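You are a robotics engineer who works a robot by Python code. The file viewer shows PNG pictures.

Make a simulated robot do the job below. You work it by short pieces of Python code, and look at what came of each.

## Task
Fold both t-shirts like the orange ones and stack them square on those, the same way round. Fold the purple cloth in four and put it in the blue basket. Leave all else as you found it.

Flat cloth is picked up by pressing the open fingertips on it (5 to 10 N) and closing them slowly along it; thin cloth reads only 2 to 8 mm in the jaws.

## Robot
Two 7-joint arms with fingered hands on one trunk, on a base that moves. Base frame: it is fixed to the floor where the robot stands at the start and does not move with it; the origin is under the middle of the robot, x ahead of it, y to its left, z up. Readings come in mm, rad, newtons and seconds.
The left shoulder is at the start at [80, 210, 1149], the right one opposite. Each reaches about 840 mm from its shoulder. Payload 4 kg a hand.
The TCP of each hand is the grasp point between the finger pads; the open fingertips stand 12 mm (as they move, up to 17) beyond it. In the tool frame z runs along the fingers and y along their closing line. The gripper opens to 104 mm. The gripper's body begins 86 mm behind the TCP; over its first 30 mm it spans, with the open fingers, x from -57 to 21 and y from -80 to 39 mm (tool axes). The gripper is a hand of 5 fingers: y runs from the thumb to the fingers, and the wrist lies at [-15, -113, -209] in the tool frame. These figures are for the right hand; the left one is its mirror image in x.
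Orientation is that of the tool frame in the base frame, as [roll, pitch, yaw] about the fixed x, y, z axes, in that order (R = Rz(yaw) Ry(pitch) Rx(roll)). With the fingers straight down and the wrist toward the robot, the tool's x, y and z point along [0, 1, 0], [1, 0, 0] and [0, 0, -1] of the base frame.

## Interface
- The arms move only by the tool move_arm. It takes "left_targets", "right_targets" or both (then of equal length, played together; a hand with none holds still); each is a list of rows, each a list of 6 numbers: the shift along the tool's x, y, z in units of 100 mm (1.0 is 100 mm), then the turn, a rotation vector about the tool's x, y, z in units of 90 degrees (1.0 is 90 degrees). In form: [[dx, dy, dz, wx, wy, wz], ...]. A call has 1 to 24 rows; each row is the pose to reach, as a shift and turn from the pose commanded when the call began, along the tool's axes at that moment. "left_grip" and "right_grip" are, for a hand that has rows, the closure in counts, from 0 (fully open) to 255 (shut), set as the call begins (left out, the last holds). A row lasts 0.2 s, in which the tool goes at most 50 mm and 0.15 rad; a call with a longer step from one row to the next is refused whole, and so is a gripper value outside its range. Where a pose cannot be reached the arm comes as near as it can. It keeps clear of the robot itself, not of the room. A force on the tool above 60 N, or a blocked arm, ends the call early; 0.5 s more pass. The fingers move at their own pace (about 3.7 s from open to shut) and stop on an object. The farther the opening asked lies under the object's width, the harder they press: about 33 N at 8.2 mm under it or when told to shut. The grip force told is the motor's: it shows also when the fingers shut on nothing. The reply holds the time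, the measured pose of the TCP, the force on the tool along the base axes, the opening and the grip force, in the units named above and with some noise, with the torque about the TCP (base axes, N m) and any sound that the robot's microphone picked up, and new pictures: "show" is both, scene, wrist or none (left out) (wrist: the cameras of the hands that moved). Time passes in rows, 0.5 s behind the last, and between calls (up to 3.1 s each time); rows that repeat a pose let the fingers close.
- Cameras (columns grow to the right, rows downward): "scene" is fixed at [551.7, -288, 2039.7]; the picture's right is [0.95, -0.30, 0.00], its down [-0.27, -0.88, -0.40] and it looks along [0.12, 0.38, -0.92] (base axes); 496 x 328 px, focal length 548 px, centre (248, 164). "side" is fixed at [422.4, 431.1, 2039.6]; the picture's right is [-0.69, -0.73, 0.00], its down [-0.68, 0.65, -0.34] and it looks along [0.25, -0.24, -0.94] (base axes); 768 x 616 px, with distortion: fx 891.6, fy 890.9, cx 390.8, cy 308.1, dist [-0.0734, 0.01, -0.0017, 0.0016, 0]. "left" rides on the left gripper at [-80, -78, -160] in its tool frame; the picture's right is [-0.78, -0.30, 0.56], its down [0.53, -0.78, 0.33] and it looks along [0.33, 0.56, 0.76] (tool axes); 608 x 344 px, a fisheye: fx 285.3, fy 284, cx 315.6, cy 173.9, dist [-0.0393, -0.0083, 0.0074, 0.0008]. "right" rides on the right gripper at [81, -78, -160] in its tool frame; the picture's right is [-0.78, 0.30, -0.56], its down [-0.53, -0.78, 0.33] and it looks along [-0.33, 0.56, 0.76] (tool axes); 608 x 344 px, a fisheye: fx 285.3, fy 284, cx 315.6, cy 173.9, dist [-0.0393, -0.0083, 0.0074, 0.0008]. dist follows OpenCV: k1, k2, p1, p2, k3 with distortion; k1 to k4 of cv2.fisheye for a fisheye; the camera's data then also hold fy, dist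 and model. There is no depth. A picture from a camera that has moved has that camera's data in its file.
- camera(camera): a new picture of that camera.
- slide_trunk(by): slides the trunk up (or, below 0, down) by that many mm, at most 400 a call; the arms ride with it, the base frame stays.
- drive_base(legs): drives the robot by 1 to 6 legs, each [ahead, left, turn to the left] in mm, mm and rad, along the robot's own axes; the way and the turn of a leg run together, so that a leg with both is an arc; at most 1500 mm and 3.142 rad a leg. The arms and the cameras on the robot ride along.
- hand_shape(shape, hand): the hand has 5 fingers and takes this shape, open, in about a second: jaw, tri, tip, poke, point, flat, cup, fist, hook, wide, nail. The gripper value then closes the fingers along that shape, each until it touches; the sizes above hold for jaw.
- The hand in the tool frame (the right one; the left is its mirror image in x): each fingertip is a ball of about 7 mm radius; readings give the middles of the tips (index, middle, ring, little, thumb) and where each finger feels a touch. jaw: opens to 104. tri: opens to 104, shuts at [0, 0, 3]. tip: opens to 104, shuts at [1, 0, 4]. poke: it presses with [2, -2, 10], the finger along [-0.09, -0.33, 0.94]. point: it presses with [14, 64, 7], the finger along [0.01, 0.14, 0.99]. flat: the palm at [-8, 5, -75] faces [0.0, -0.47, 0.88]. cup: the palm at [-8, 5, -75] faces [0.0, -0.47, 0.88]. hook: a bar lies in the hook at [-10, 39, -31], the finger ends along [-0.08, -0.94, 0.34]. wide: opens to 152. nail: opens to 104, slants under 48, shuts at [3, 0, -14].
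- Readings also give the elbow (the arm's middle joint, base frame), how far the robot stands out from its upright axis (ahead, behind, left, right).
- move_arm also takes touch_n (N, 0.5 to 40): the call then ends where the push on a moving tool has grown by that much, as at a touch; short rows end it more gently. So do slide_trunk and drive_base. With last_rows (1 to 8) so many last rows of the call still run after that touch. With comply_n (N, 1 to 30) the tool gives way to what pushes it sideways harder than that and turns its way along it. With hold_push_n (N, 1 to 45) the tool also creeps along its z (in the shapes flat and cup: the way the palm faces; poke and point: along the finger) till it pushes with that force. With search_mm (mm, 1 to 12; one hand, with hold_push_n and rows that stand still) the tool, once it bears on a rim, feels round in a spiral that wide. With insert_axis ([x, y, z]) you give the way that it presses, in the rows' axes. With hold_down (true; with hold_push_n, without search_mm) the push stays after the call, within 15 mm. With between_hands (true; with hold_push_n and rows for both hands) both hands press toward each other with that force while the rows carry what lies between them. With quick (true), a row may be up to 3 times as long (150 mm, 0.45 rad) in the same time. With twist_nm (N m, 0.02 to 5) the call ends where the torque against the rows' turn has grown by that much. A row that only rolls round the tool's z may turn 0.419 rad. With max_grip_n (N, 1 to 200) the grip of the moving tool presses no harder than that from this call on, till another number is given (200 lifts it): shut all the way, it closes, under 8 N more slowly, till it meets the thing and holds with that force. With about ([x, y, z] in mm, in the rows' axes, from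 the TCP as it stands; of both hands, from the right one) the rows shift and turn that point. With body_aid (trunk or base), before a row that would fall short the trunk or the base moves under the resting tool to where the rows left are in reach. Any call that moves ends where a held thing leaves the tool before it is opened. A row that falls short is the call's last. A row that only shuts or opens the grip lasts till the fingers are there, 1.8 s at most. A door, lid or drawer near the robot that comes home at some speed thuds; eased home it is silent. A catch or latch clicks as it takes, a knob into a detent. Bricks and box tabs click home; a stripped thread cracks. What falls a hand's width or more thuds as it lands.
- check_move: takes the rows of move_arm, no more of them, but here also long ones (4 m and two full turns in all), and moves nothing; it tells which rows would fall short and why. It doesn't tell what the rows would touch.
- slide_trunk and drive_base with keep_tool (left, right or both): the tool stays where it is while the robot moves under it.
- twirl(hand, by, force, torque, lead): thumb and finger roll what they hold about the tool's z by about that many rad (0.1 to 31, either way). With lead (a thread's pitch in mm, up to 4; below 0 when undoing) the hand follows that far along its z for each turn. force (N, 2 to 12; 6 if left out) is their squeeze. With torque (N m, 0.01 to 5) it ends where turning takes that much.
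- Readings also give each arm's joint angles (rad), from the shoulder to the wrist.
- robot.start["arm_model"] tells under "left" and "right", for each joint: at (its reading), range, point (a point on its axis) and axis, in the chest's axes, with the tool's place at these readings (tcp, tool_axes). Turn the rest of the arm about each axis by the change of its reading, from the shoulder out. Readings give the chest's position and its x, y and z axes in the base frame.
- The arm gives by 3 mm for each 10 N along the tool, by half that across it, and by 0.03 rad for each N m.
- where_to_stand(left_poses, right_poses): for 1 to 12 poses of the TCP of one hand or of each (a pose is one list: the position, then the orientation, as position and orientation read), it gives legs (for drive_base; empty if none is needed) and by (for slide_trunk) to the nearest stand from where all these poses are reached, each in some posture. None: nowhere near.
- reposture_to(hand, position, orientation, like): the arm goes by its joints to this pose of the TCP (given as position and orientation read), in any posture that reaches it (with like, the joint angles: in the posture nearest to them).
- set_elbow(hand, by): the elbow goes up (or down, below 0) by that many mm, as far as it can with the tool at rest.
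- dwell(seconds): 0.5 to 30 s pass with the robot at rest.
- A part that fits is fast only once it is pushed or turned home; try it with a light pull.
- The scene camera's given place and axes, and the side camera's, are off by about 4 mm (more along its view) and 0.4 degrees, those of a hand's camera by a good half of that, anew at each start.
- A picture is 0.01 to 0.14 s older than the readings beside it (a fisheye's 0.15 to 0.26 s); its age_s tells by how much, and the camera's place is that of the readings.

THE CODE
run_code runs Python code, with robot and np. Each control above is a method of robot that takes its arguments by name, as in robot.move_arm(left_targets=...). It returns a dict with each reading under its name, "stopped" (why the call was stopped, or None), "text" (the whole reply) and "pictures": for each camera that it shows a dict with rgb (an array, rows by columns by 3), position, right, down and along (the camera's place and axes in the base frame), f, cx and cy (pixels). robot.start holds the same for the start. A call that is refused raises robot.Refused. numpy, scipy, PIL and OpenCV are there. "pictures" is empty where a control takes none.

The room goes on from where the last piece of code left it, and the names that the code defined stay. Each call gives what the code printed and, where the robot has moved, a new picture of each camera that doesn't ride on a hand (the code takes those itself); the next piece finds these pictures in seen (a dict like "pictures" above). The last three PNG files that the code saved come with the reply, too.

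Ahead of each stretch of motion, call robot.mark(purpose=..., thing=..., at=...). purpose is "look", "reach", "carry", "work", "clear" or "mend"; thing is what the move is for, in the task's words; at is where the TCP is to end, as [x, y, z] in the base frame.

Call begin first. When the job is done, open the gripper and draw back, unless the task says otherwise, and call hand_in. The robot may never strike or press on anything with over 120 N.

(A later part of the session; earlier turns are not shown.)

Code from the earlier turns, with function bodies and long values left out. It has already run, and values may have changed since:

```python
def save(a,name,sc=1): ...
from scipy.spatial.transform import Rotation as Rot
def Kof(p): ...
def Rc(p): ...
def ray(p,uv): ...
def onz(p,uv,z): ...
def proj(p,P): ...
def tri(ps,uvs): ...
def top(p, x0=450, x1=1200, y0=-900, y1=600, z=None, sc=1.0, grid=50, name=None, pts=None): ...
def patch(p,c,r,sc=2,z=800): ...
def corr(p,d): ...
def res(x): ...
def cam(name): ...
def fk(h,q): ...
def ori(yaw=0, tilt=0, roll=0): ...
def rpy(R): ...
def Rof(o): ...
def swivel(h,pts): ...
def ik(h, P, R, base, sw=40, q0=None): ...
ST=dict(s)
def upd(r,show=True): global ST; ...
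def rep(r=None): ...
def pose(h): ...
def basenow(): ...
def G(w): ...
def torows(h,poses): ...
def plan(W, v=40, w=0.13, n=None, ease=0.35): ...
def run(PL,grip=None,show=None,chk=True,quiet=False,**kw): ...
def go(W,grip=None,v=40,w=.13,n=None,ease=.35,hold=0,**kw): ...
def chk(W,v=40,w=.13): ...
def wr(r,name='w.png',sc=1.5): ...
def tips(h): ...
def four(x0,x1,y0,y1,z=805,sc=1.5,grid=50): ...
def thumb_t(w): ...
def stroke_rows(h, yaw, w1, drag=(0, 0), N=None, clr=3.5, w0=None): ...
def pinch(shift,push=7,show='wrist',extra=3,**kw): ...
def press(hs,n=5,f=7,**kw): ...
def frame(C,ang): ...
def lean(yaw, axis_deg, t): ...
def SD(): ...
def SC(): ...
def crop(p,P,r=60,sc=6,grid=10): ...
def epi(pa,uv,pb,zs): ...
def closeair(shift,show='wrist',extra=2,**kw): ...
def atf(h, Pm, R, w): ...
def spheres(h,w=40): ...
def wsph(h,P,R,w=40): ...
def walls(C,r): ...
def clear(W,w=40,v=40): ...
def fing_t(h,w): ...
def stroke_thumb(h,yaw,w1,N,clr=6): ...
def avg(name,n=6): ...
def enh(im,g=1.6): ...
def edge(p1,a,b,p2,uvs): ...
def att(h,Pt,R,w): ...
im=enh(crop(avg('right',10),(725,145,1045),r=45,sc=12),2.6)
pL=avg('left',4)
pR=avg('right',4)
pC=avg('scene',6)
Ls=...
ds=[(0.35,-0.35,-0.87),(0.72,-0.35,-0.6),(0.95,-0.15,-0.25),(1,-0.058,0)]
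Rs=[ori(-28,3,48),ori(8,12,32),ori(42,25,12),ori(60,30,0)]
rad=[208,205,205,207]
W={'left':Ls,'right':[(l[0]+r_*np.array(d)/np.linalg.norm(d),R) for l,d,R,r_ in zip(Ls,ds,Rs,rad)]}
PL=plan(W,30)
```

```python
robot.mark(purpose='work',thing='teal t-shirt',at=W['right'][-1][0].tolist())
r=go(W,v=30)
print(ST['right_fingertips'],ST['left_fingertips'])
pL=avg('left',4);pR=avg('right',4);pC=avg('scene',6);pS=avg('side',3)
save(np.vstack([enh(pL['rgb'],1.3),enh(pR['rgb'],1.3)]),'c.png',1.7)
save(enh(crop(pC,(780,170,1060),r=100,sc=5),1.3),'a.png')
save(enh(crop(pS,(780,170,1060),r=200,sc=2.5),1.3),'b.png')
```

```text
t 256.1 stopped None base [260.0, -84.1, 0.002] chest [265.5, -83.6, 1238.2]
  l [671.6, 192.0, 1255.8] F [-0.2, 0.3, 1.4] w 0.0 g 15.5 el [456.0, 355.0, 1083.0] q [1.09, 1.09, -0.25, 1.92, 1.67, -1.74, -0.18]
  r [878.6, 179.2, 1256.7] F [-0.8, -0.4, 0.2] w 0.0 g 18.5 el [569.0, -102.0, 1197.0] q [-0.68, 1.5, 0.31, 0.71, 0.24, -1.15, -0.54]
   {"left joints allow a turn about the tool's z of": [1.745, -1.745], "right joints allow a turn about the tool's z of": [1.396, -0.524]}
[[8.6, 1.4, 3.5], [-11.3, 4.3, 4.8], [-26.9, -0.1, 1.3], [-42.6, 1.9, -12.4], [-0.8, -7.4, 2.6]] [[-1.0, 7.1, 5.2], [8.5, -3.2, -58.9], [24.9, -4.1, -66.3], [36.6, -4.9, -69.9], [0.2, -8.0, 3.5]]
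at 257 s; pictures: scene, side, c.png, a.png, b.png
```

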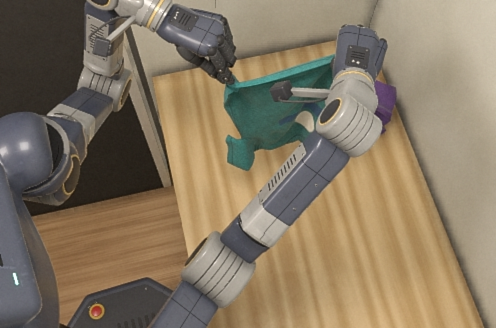

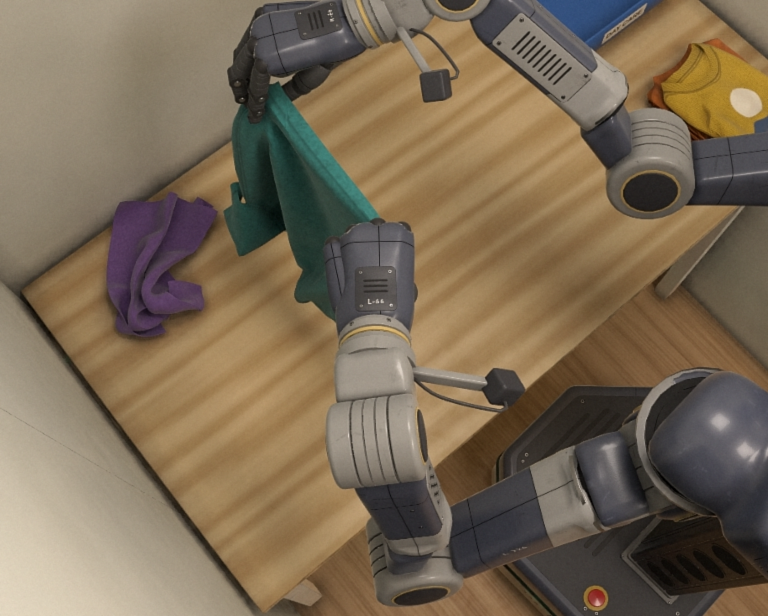

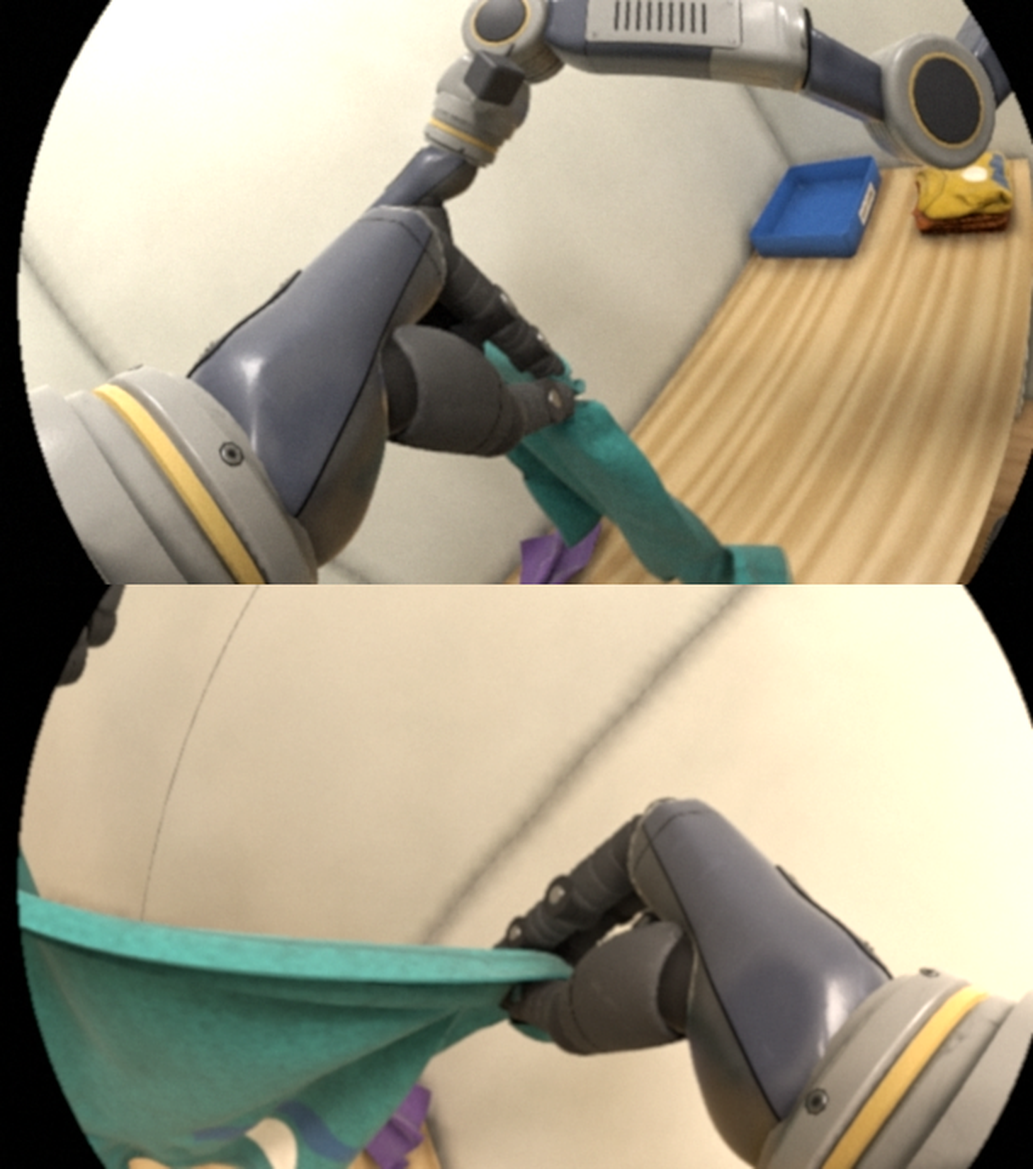

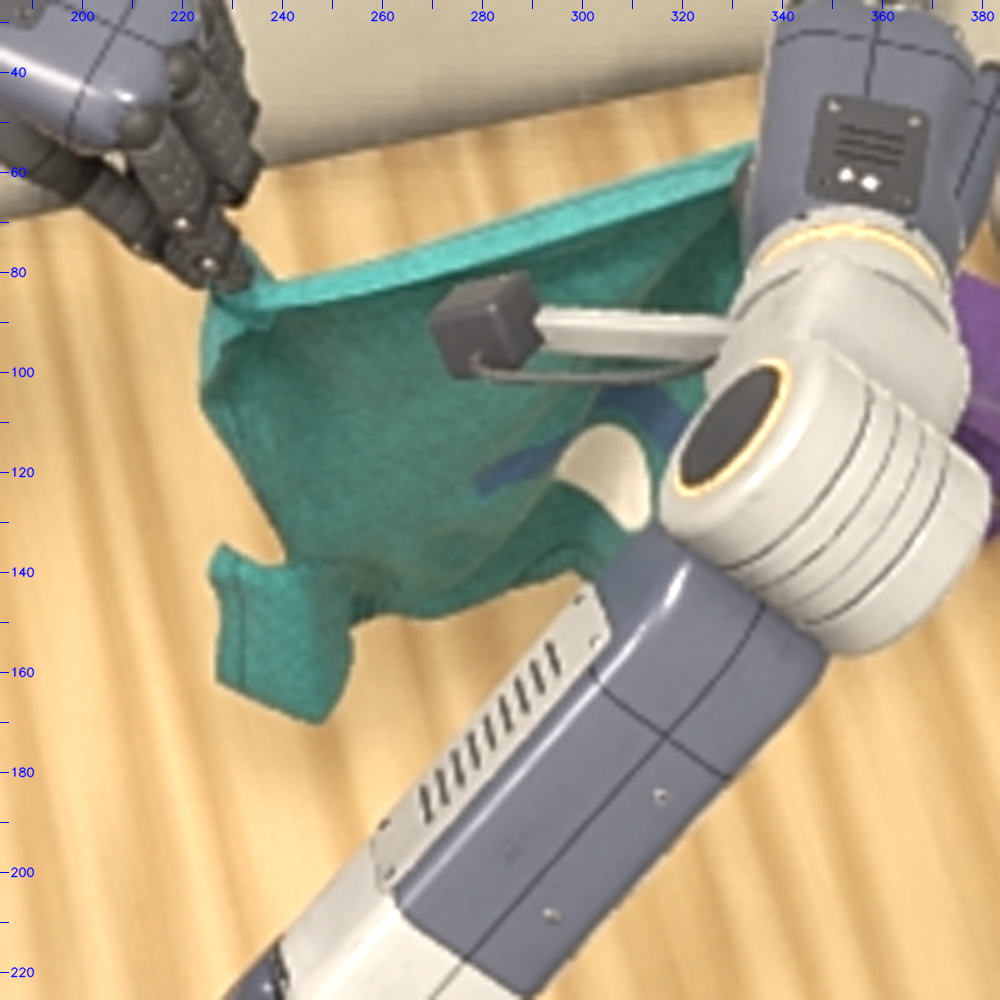

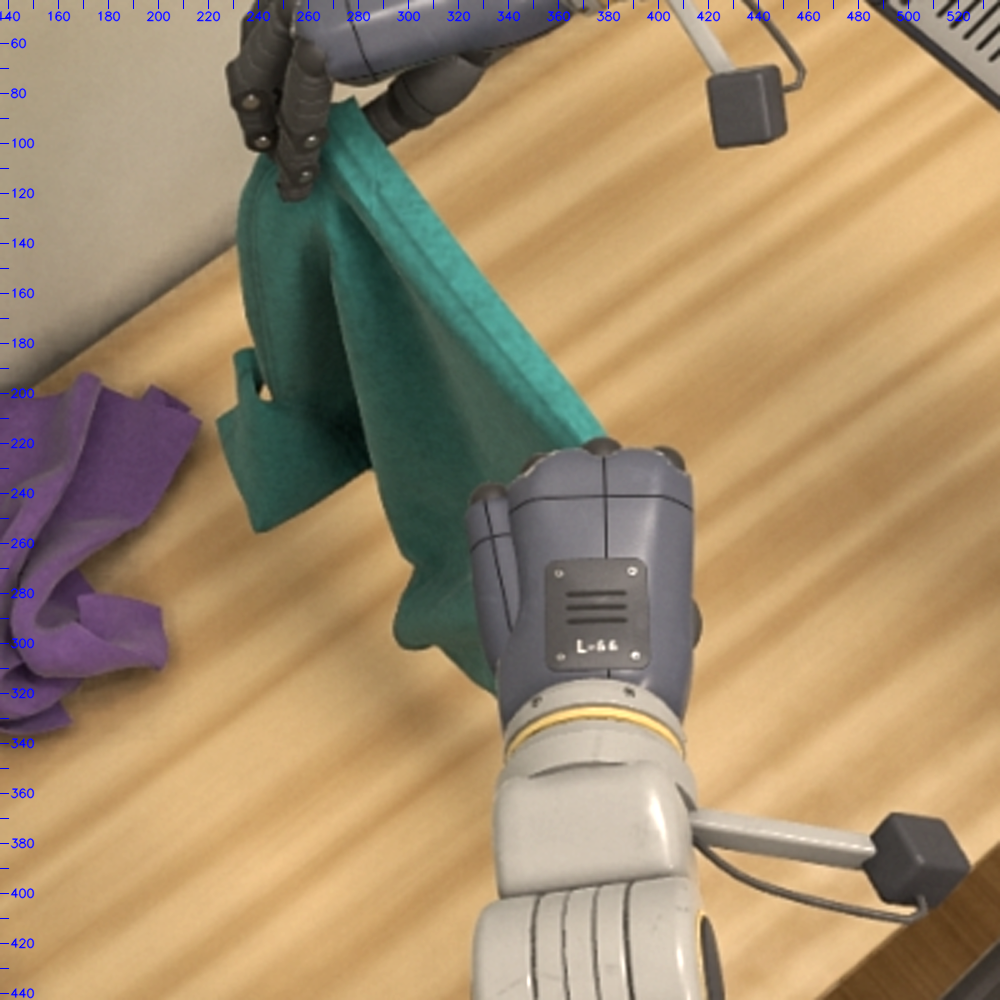

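```python
save(enh(crop(pL,(700,170,900),r=80,sc=6),1.5),'c.png')
def epis(p1,uv,p2,zs=(820,860,900,940,980)):
    for z in zs:
        X=onz(p1,[uv],z)[0];print(z,X.round(0),proj(p2,X)[0].round(0),end=' | ')
    print()
for uv in [(227,135),(228,162),(247,170),(241,139),(270,149),(298,140)]:
    print(uv);epis(pC,uv,pL)
for uv in [(240,255),(224,211),(232,185),(298,297)]:
    print('side',uv);epis(pS,uv,pL)
```

```text
(227, 135)
820 [692. 302. 820.] [430. 409.] | 860 [687. 283. 860.] [431. 401.] | 900 [683. 264. 900.] [432. 391.] | 940 [678. 244. 940.] [433. 379.] | 980 [674. 225. 980.] [434. 364.] | 
(228, 162)
820 [673. 231. 820.] [461. 383.] | 860 [670. 214. 860.] [462. 372.] | 900 [666. 197. 900.] [464. 360.] | 940 [662. 180. 940.] [466. 346.] | 980 [658. 163. 980.] [468. 330.] | 
(247, 170)
820 [711. 198. 820.] [455. 360.] | 860 [706. 182. 860.] [457. 349.] | 900 [701. 166. 900.] [458. 337.] | 940 [696. 150. 940.] [459. 322.] | 980 [691. 134. 980.] [460. 305.] | 
(241, 139)
820 [722. 282. 820.] [425. 394.] | 860 [716. 263. 860.] [426. 385.] | 900 [711. 244. 900.] [427. 374.] | 940 [705. 225. 940.] [427. 361.] | 980 [700. 207. 980.] [428. 346.] | 
(270, 149)
820 [782. 235. 820.] [418. 362.] | 860 [775. 217. 860.] [418. 352.] | 900 [767. 200. 900.] [418. 341.] | 940 [760. 183. 940.] [418. 327.] | 980 [752. 166. 980.] [417. 311.] | 
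(298, 140)
820 [856. 238. 820.] [392. 349.] | 860 [846. 220. 860.] [391. 339.] | 900 [836. 203. 900.] [391. 328.] | 940 [826. 186. 940.] [390. 315.] | 980 [817. 169. 980.] [388. 300.] | 
side (240, 255)
820 [954. 224. 820.] [367. 327.] | 860 [937. 231. 860.] [361. 327.] | 900 [919. 237. 900.] [354. 326.] | 940 [902. 244. 940.] [346. 325.] | 980 [884. 251. 980.] [337. 323.] | 
side (224, 211)
820 [1026.  194.  820.] [357. 307.] | 860 [1006.  202.  860.] [351. 306.] | 900 [987. 210. 900.] [344. 304.] | 940 [967. 217. 940.] [336. 302.] | 980 [947. 225. 980.] [327. 300.] | 
side (232, 185)
820 [1052.  157.  820.] [359. 292.] | 860 [1031.  166.  860.] [353. 291.] | 900 [1010.  175.  900.] [347. 289.] | 940 [990. 184. 940.] [339. 287.] | 980 [969. 193. 980.] [331. 284.] | 
side (298, 297)
820 [844. 206. 820.] [404. 339.] | 860 [831. 213. 860.] [399. 339.] | 900 [817. 220. 900.] [392. 339.] | 940 [803. 228. 940.] [385. 339.] | 980 [789. 235. 980.] [376. 339.] |
at 257 s; pictures: c.png
```

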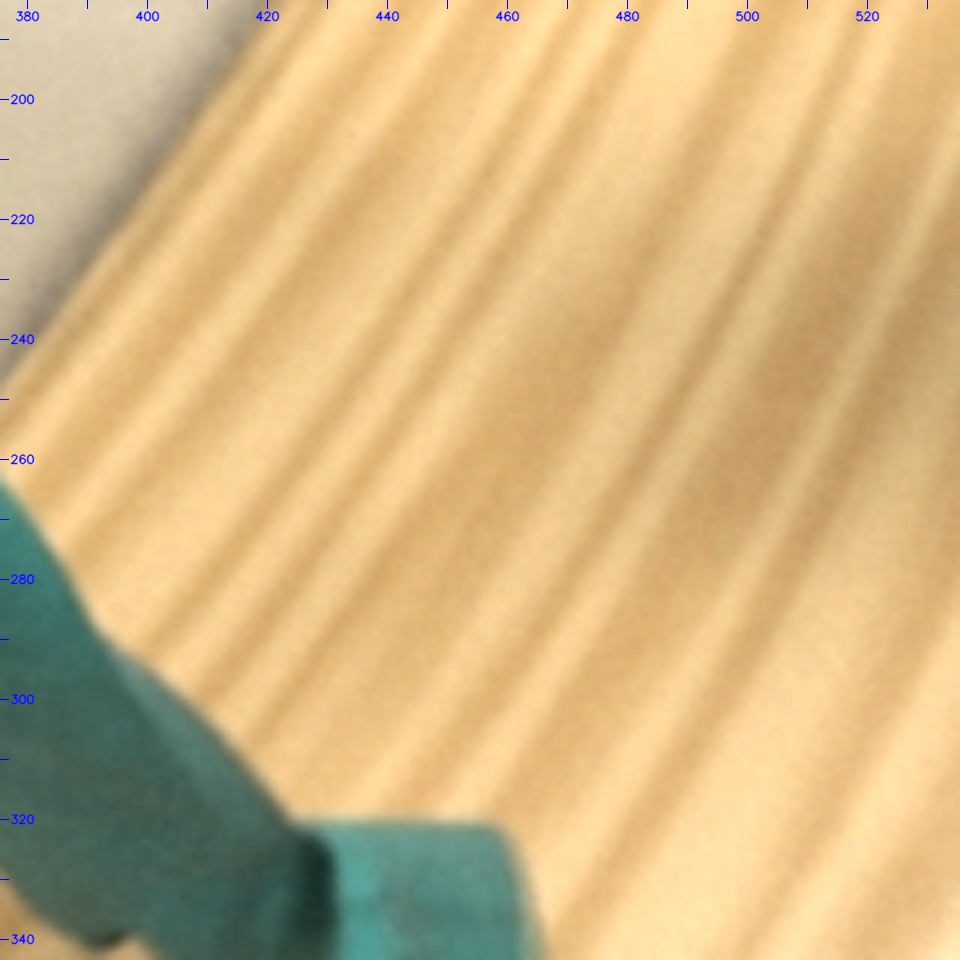

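```python
Rx=lambda a:Rot.from_euler('x',a,degrees=True).as_matrix()
ex=np.array([np.cos(np.radians(-3.3)),np.sin(np.radians(-3.3)),0])
mids=[(742,222,1185),(752,178,1122),(772,105,1052),(780,15,977),(776,-75,907),(772,-150,852),(770,-192,830)]
al=[3,10,18,26,34,40,42];hr=[60,62,66,70,74,78,78];tr=[31,33,35,37,39,40,40]
W={'left':[(np.array(m)-101*ex,Rx(a)@ori(-42,32)) for m,a in zip(mids,al)],
   'right':[(np.array(m)+101*ex,ori(h,t)) for m,h,t in zip(mids,hr,tr)]}
chk(W,v=40);clear(W,0,v=40)
for h in W:
    P,R=W[h][-1];print(h,P.round(0),'wrist',(P+R@np.array([15 if h=='left' else -15,-113,-209])).round(0),'cam',(P+R@np.array([-80 if h=='left' else 81,-78,-160])).round(0))
    q,e,el,s=ik(h,P,R,basenow(),35,q0=np.array(ST[h+'_joint angles']));print(q.round(2),round(e,1),el.round(0))
```

```text
17 every row is in reach
left fingertips at the last pose, as now bent (base frame): [[675.0, -191.0, 826.0], [650.0, -198.0, 886.0], [657.0, -190.0, 900.0], [663.0, -184.0, 909.0], [666.0, -179.0, 827.0]]
right fingertips at the last pose, as now bent (base frame): [[863.0, -192.0, 828.0], [883.0, -195.0, 829.0], [897.0, -203.0, 829.0], [911.0, -213.0, 841.0], [871.0, -203.0, 823.0]]
hand-hand [89, 86, 84, 85, 85, 88, 90, 93, 96, 99, 102, 105, 108, 112, 115, 115, 114] walls b/l/r [192. 122. 189.]
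left [ 669. -186.  830.] wrist [ 526. -154. 1017.] cam [ 503. -218.  928.]
[ 1.67 -0.25 -2.54  1.54 -0.59 -1.06 -0.13] 0.0 [332.  65. 944.]
right [ 871. -198.  830.] wrist [ 840. -417.  917.] cam [ 758. -340.  902.]
[ 0.26  0.99 -0.63  0.06  1.97 -1.44 -2.09] 6.1 [ 568. -369. 1059.]
at 257 s; pictures: scene, side
```

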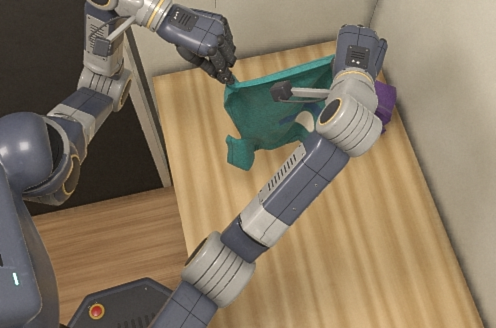

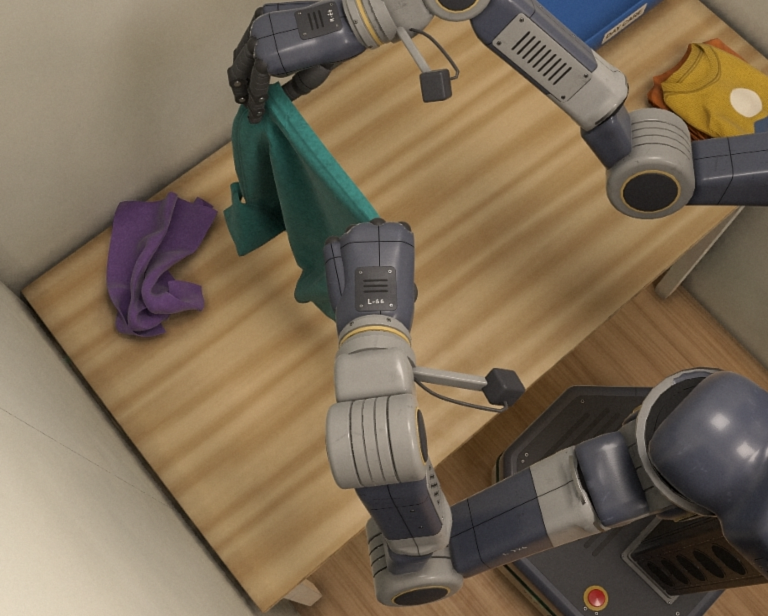

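```python
print(pose('left')[0],pose('right')[0],ST['time_s'])
hr=[60,61,63,65,67,68,68];tr=[30,30,30,30,31,31,31]
W={'left':[(np.array(m)-101*ex,Rx(a)@ori(-42,32)) for m,a in zip(mids,al)],
   'right':[(np.array(m)+101*ex,ori(h,t)) for m,h,t in zip(mids,hr,tr)]}
chk(W,v=40);clear(W,0,v=40)
for h in W:
    P,R=W[h][-1];print(h,P.round(0),'wrist',(P+R@np.array([15 if h=='left' else -15,-113,-209])).round(0),'cam',(P+R@np.array([-80 if h=='left' else 81,-78,-160])).round(0))
    q,e,el,s=ik(h,P,R,basenow(),35,q0=np.array(ST[h+'_joint angles']));print(q.round(2),round(e,1),el.round(0))
save(SC()['rgb'],'a.png',1.6)
```

```text
[ 671.6  192.  1255.8] [ 878.6  179.2 1256.7] 256.1
17 every row is in reach
left fingertips at the last pose, as now bent (base frame): [[675.0, -191.0, 826.0], [650.0, -198.0, 886.0], [657.0, -190.0, 900.0], [663.0, -184.0, 909.0], [666.0, -179.0, 827.0]]
right fingertips at the last pose, as now bent (base frame): [[864.0, -191.0, 828.0], [883.0, -197.0, 828.0], [896.0, -208.0, 829.0], [909.0, -219.0, 841.0], [869.0, -204.0, 823.0]]
hand-hand [89, 86, 85, 84, 83, 83, 83, 84, 85, 85, 84, 83, 82, 81, 79, 78, 77] walls b/l/r [193. 122. 211.]
left [ 669. -186.  830.] wrist [ 526. -154. 1017.] cam [ 503. -218.  928.]
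[ 1.67 -0.25 -2.54  1.54 -0.59 -1.06 -0.13] 0.0 [332.  65. 944.]
right [ 871. -198.  830.] wrist [ 808. -393.  951.] cam [ 740. -306.  927.]
[ 0.45  0.79 -0.75  0.62  1.79 -1.14 -1.71] 0.0 [ 515. -396. 1016.]
at 257 s; pictures: scene, side, a.png
```

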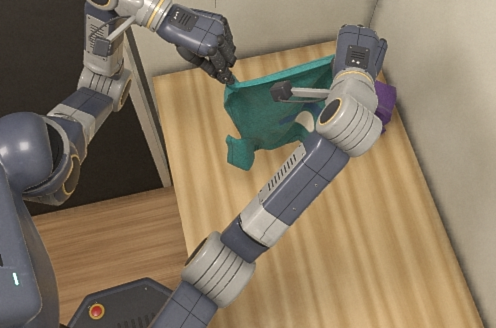

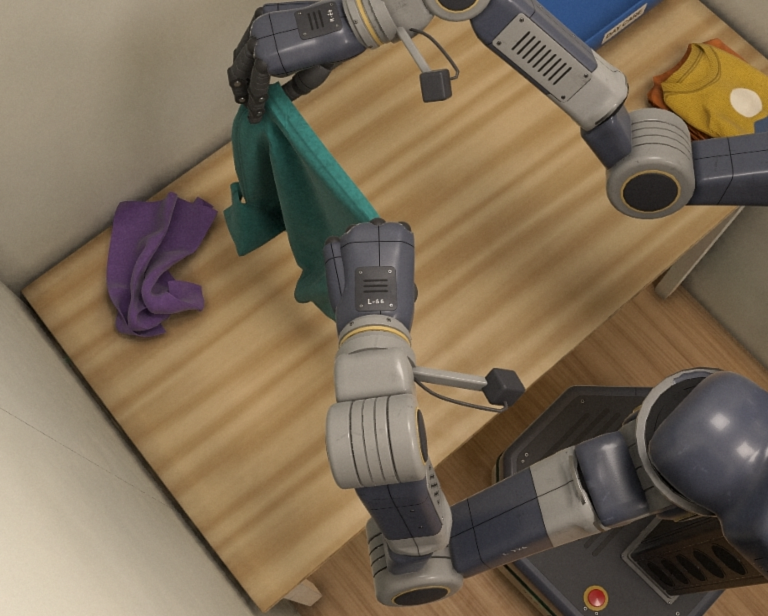

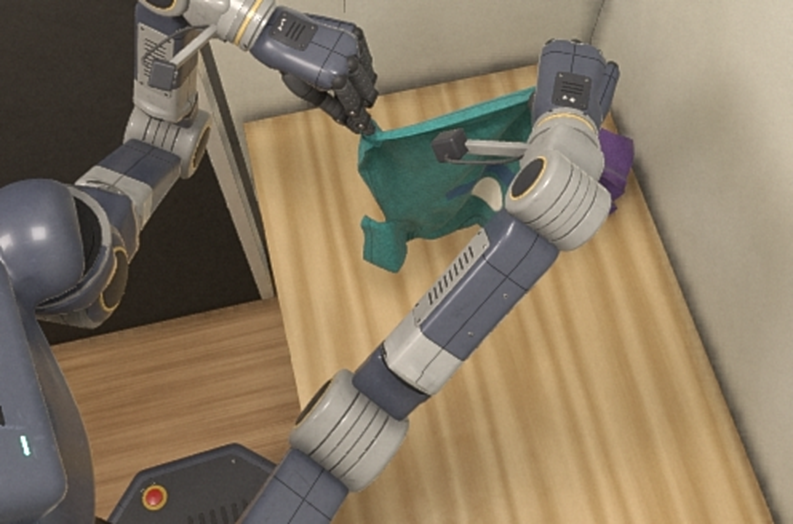

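```python
robot.mark(purpose='carry',thing='teal t-shirt',at=W['right'][-1][0].tolist())
r=go(W,v=38)
print(ST['right_fingertips'],ST['left_fingertips'])
four(480,1130,-400,350,z=805,sc=1.1)
```

```text
t 261.8 stopped None base [260.0, -84.1, 0.002] chest [265.3, -86.5, 1238.4]
  l [669.1, -187.1, 830.3] F [-1.2, -0.2, 0.7] w 0.0 g 15.8 el [461.0, 136.0, 963.0] q [-0.07, 0.43, -1.25, 1.56, -0.3, -1.27, 0.34]
  r [870.6, -198.5, 829.8] F [0.2, -1.0, 0.1] w 0.0 g 17.8 el [529.0, -283.0, 1003.0] q [-0.01, 0.72, 0.58, 0.69, 0.82, -1.45, -1.77]
   {"left joints allow a turn about the tool's z of": [2.269, -0.349], "right joints allow a turn about the tool's z of": [1.396, -0.524]}
[[8.6, 1.4, 3.5], [-11.3, 4.3, 4.8], [-26.9, -0.1, 1.3], [-42.6, 1.9, -12.4], [-0.8, -7.4, 2.6]] [[-0.9, 5.9, 4.8], [8.5, -3.2, -58.9], [24.9, -4.1, -66.3], [36.6, -4.9, -69.9], [0.2, -8.0, 3.5]]
at 262 s; pictures: scene, side, t1.png, t2.png
```

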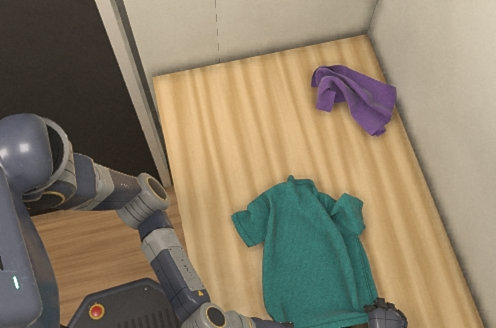

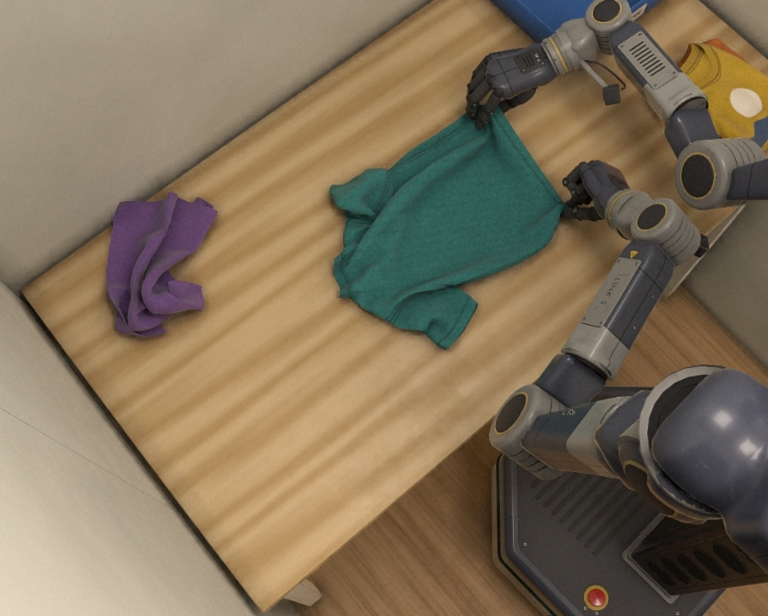

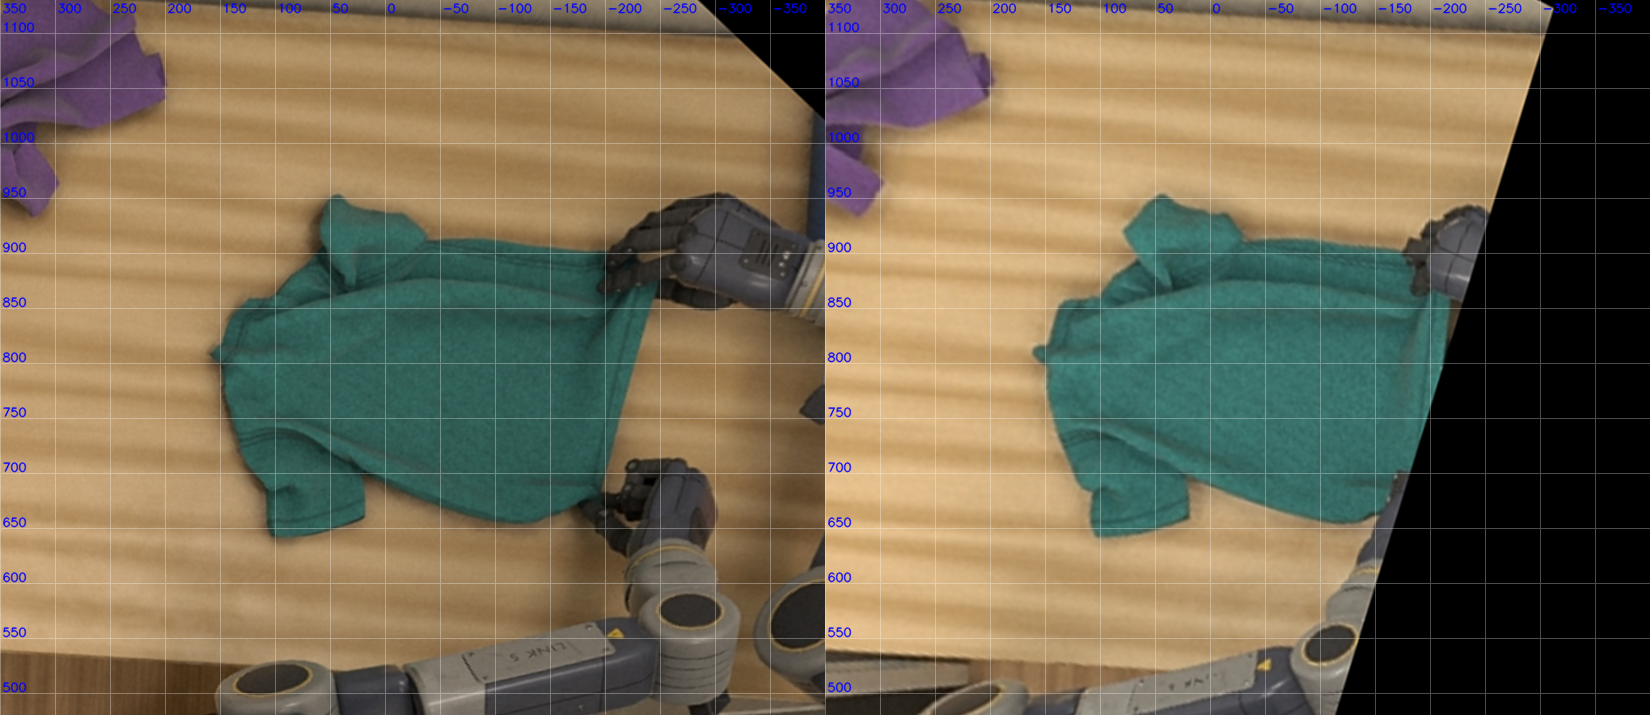

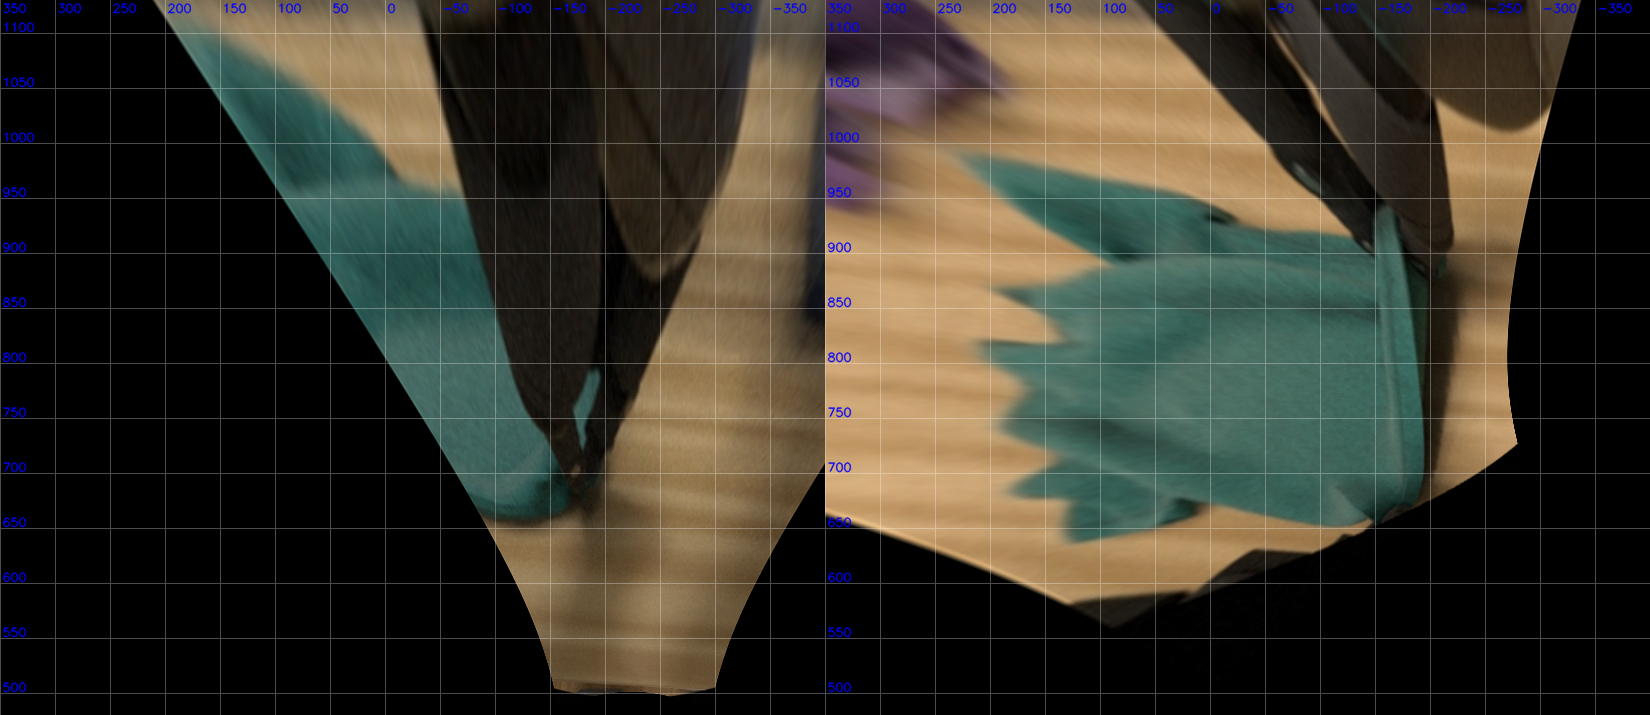

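```python
pS=avg('side',6);pR=avg('right',4);pL=avg('left',4)
save(enh(top(pS,600,1000,-290,210,z=808,sc=2.8,grid=50),1.4),'a.png')
save(np.vstack([enh(pL['rgb'],1.6),enh(pR['rgb'],1.6)]),'c.png',1.7)
save(enh(crop(pS,(670,-170,815),r=50,sc=9),1.7),'b.png')
```

```text
at 262 s; pictures: a.png, c.png, b.png
```

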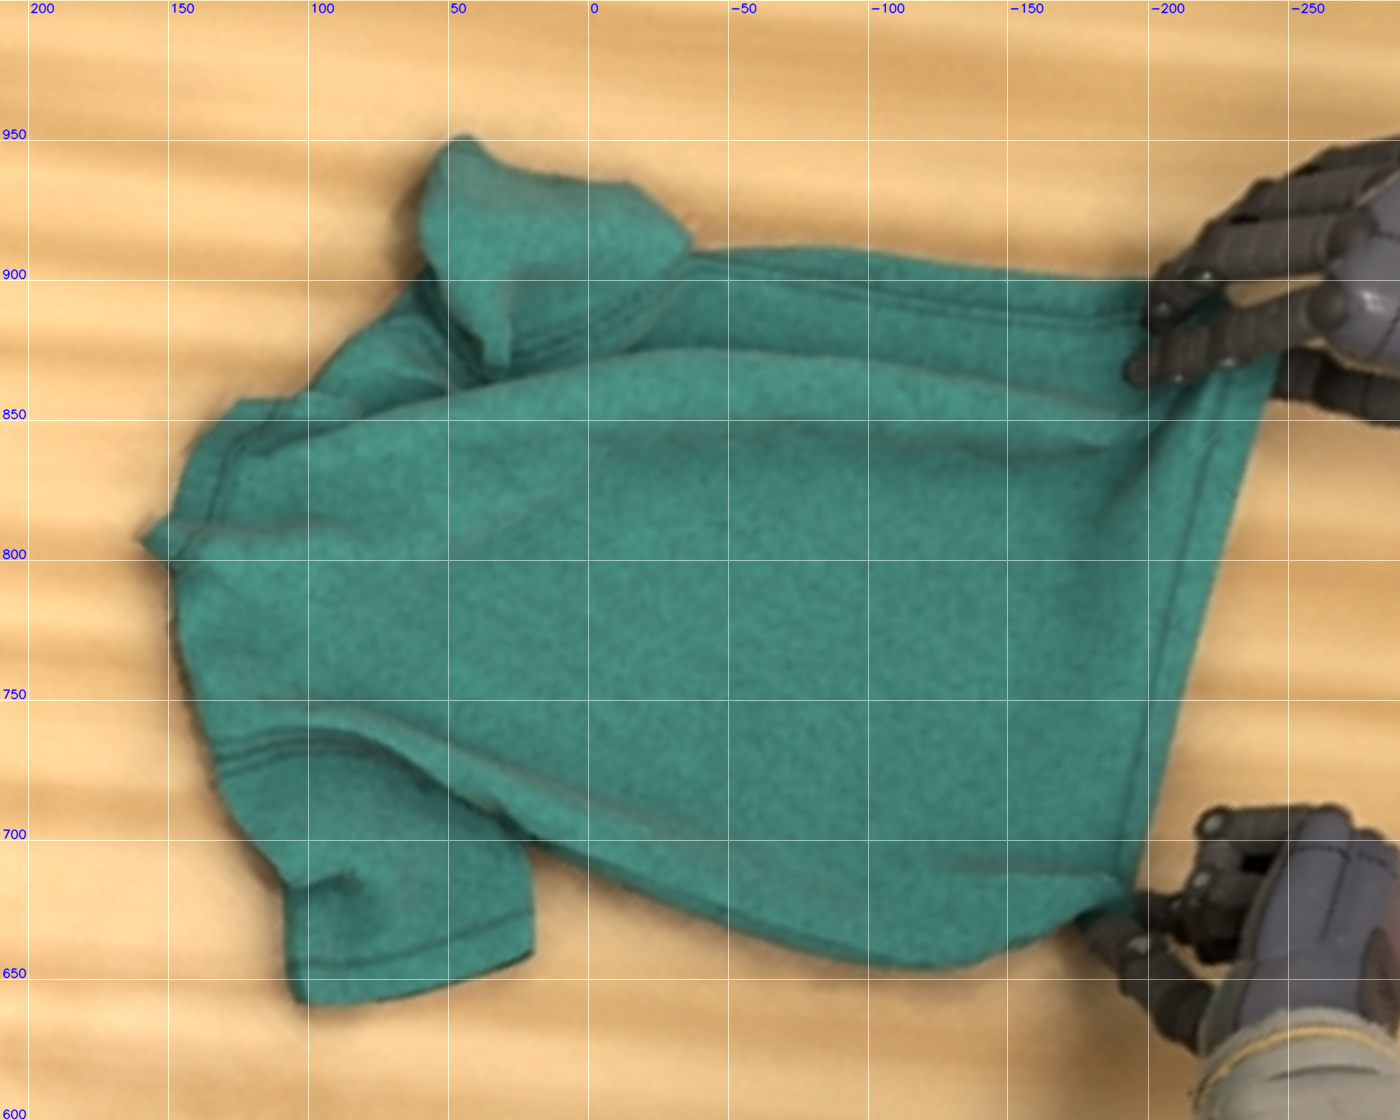

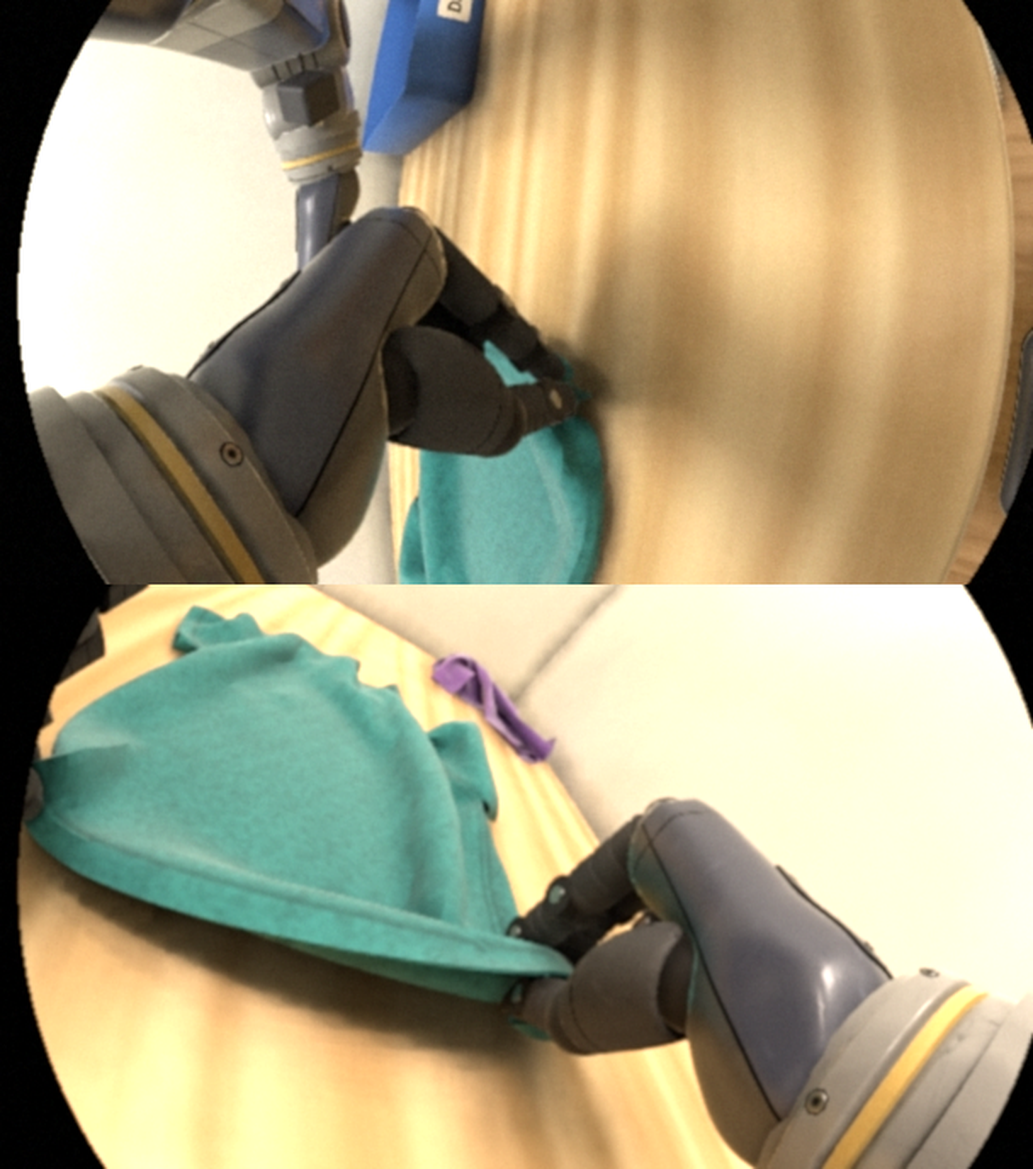

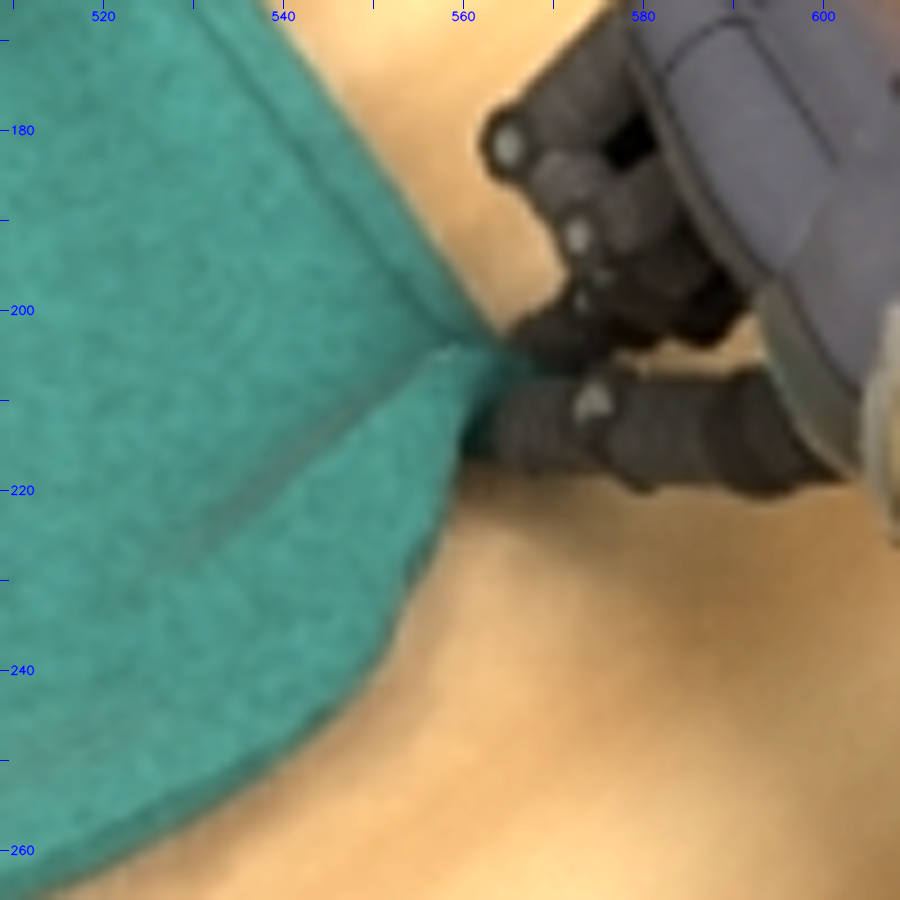

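```python
PLf,RLf=pose('left');PRt,RRt=pose('right')
robot.mark(purpose='clear',thing='teal t-shirt',at=(PRt+[20,-50,90]).tolist())
W={'left':[(PLf+[-5,-2,-2],RLf)],'right':[(PRt+[5,-2,1],RRt)]}
r=go(W,grip={'left':22,'right':24},n=4,quiet=True)
W={'left':[(PLf+[-22,-14,6],RLf),(PLf+[-35,-22,45],RLf),(PLf+[-35,0,110],lean(-10,90,15)@np.eye(3))],
   'right':[(PRt+[16,-28,8],RRt),(PRt+[26,-45,40],ori(66,26)),(PRt+[25,-25,120],ori(50,18))]}
clear(W,24)
r=go(W,v=25)
pS=avg('side',6);pC=avg('scene',6)
save(enh(top(pS,600,1000,-290,210,z=808,sc=2.8,grid=50),1.4),'a.png')
save(enh(top(pC,600,1000,-290,210,z=808,sc=2.0,grid=50),1.3),'b.png')
save(np.vstack([enh(cam('left')['rgb'],1.4),enh(cam('right')['rgb'],1.4)]),'c.png',1.7)
```

```text
hand-hand [106, 120, 115, 109, 101, 94, 88, 84] walls b/l/r [160. 660. 179.]
CHECK: left hand would fall short: row 5 (row 5: the arm would meet the other arm; short by 10.0 mm and 0.087 rad; another posture of the arm reaches the last pose; with body_aid the robot looks for a place from which the rows are in reach)
left fingertips at the last pose, as now bent (base frame): [[652.0, -189.0, 936.0], [632.0, -191.0, 990.0], [632.0, -176.0, 1001.0], [633.0, -167.0, 1011.0], [616.0, -183.0, 939.0]]
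right fingertips at the last pose, as now bent (base frame): [[903.0, -205.0, 952.0], [916.0, -216.0, 952.0], [928.0, -228.0, 955.0], [939.0, -238.0, 968.0], [883.0, -238.0, 941.0]]
Traceback (most recent call last):
  File "code101", line 8, in <module>
    r=go(W,v=25)
  File "code9", line 38, in go
    return run(PL,grip,**kw)
  File "code9", line 28, in run
    print('CHECK:',c['text']);raise RuntimeError('short')
                              ^^^^^^^^^^^^^^^^^^^^^^^^^^^
RuntimeError: short
at 263 s; pictures: scene, side
```

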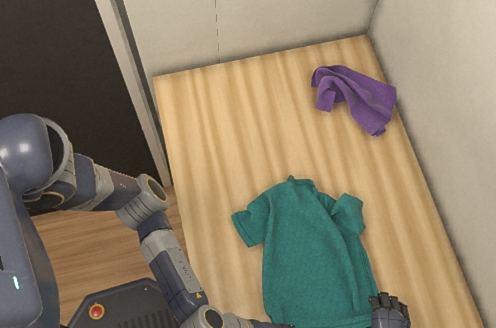

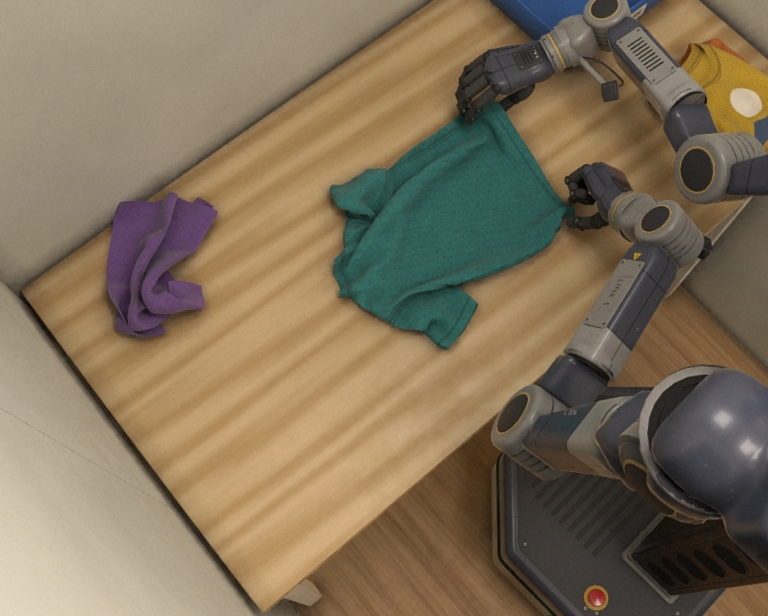

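```python
W={'left':[(PLf+[-18,-4,8],RLf),(PLf+[-22,8,48],lean(-35,90,22)),(PLf+[-15,70,120],ori(-40,8))],
   'right':[(PRt+[16,-28,8],RRt),(PRt+[26,-45,40],ori(66,26)),(PRt+[30,-25,120],ori(50,18))]}
clear(W,24)
r=go(W,v=25)
pS=avg('side',6);pC=avg('scene',6)
save(enh(top(pS,600,1000,-290,210,z=808,sc=2.8,grid=50),1.4),'a.png')
save(enh(top(pC,600,1000,-290,210,z=808,sc=2.0,grid=50),1.3),'b.png')
save(np.vstack([enh(cam('left')['rgb'],1.4),enh(cam('right')['rgb'],1.4)]),'c.png',1.7)
```

```text
hand-hand [111, 118, 119, 117, 115, 119, 125, 131, 136] walls b/l/r [156. 504. 178.]
t 266.3 stopped None base [260.0, -84.1, 0.002] chest [265.3, -86.3, 1238.0]
  l [654.3, -116.8, 951.0] F [0.0, 1.2, -0.6] w 24.5 g 0.0 el [404.0, 154.0, 945.0] q [0.22, 0.27, -0.89, 2.08, 0.18, -1.45, 0.1]
  r [899.9, -223.2, 949.7] F [-0.6, -0.7, -0.6] w 25.2 g 0.0 el [535.0, -264.0, 1009.0] q [-0.11, 0.76, 0.48, 1.18, 0.56, -1.47, -1.13]
   {"left joints allow a turn about the tool's z of": [3.84, -1.047], "right joints allow a turn about the tool's z of": [3.316, -1.222]}
at 266 s; pictures: scene, side, a.png, b.png, c.png
```

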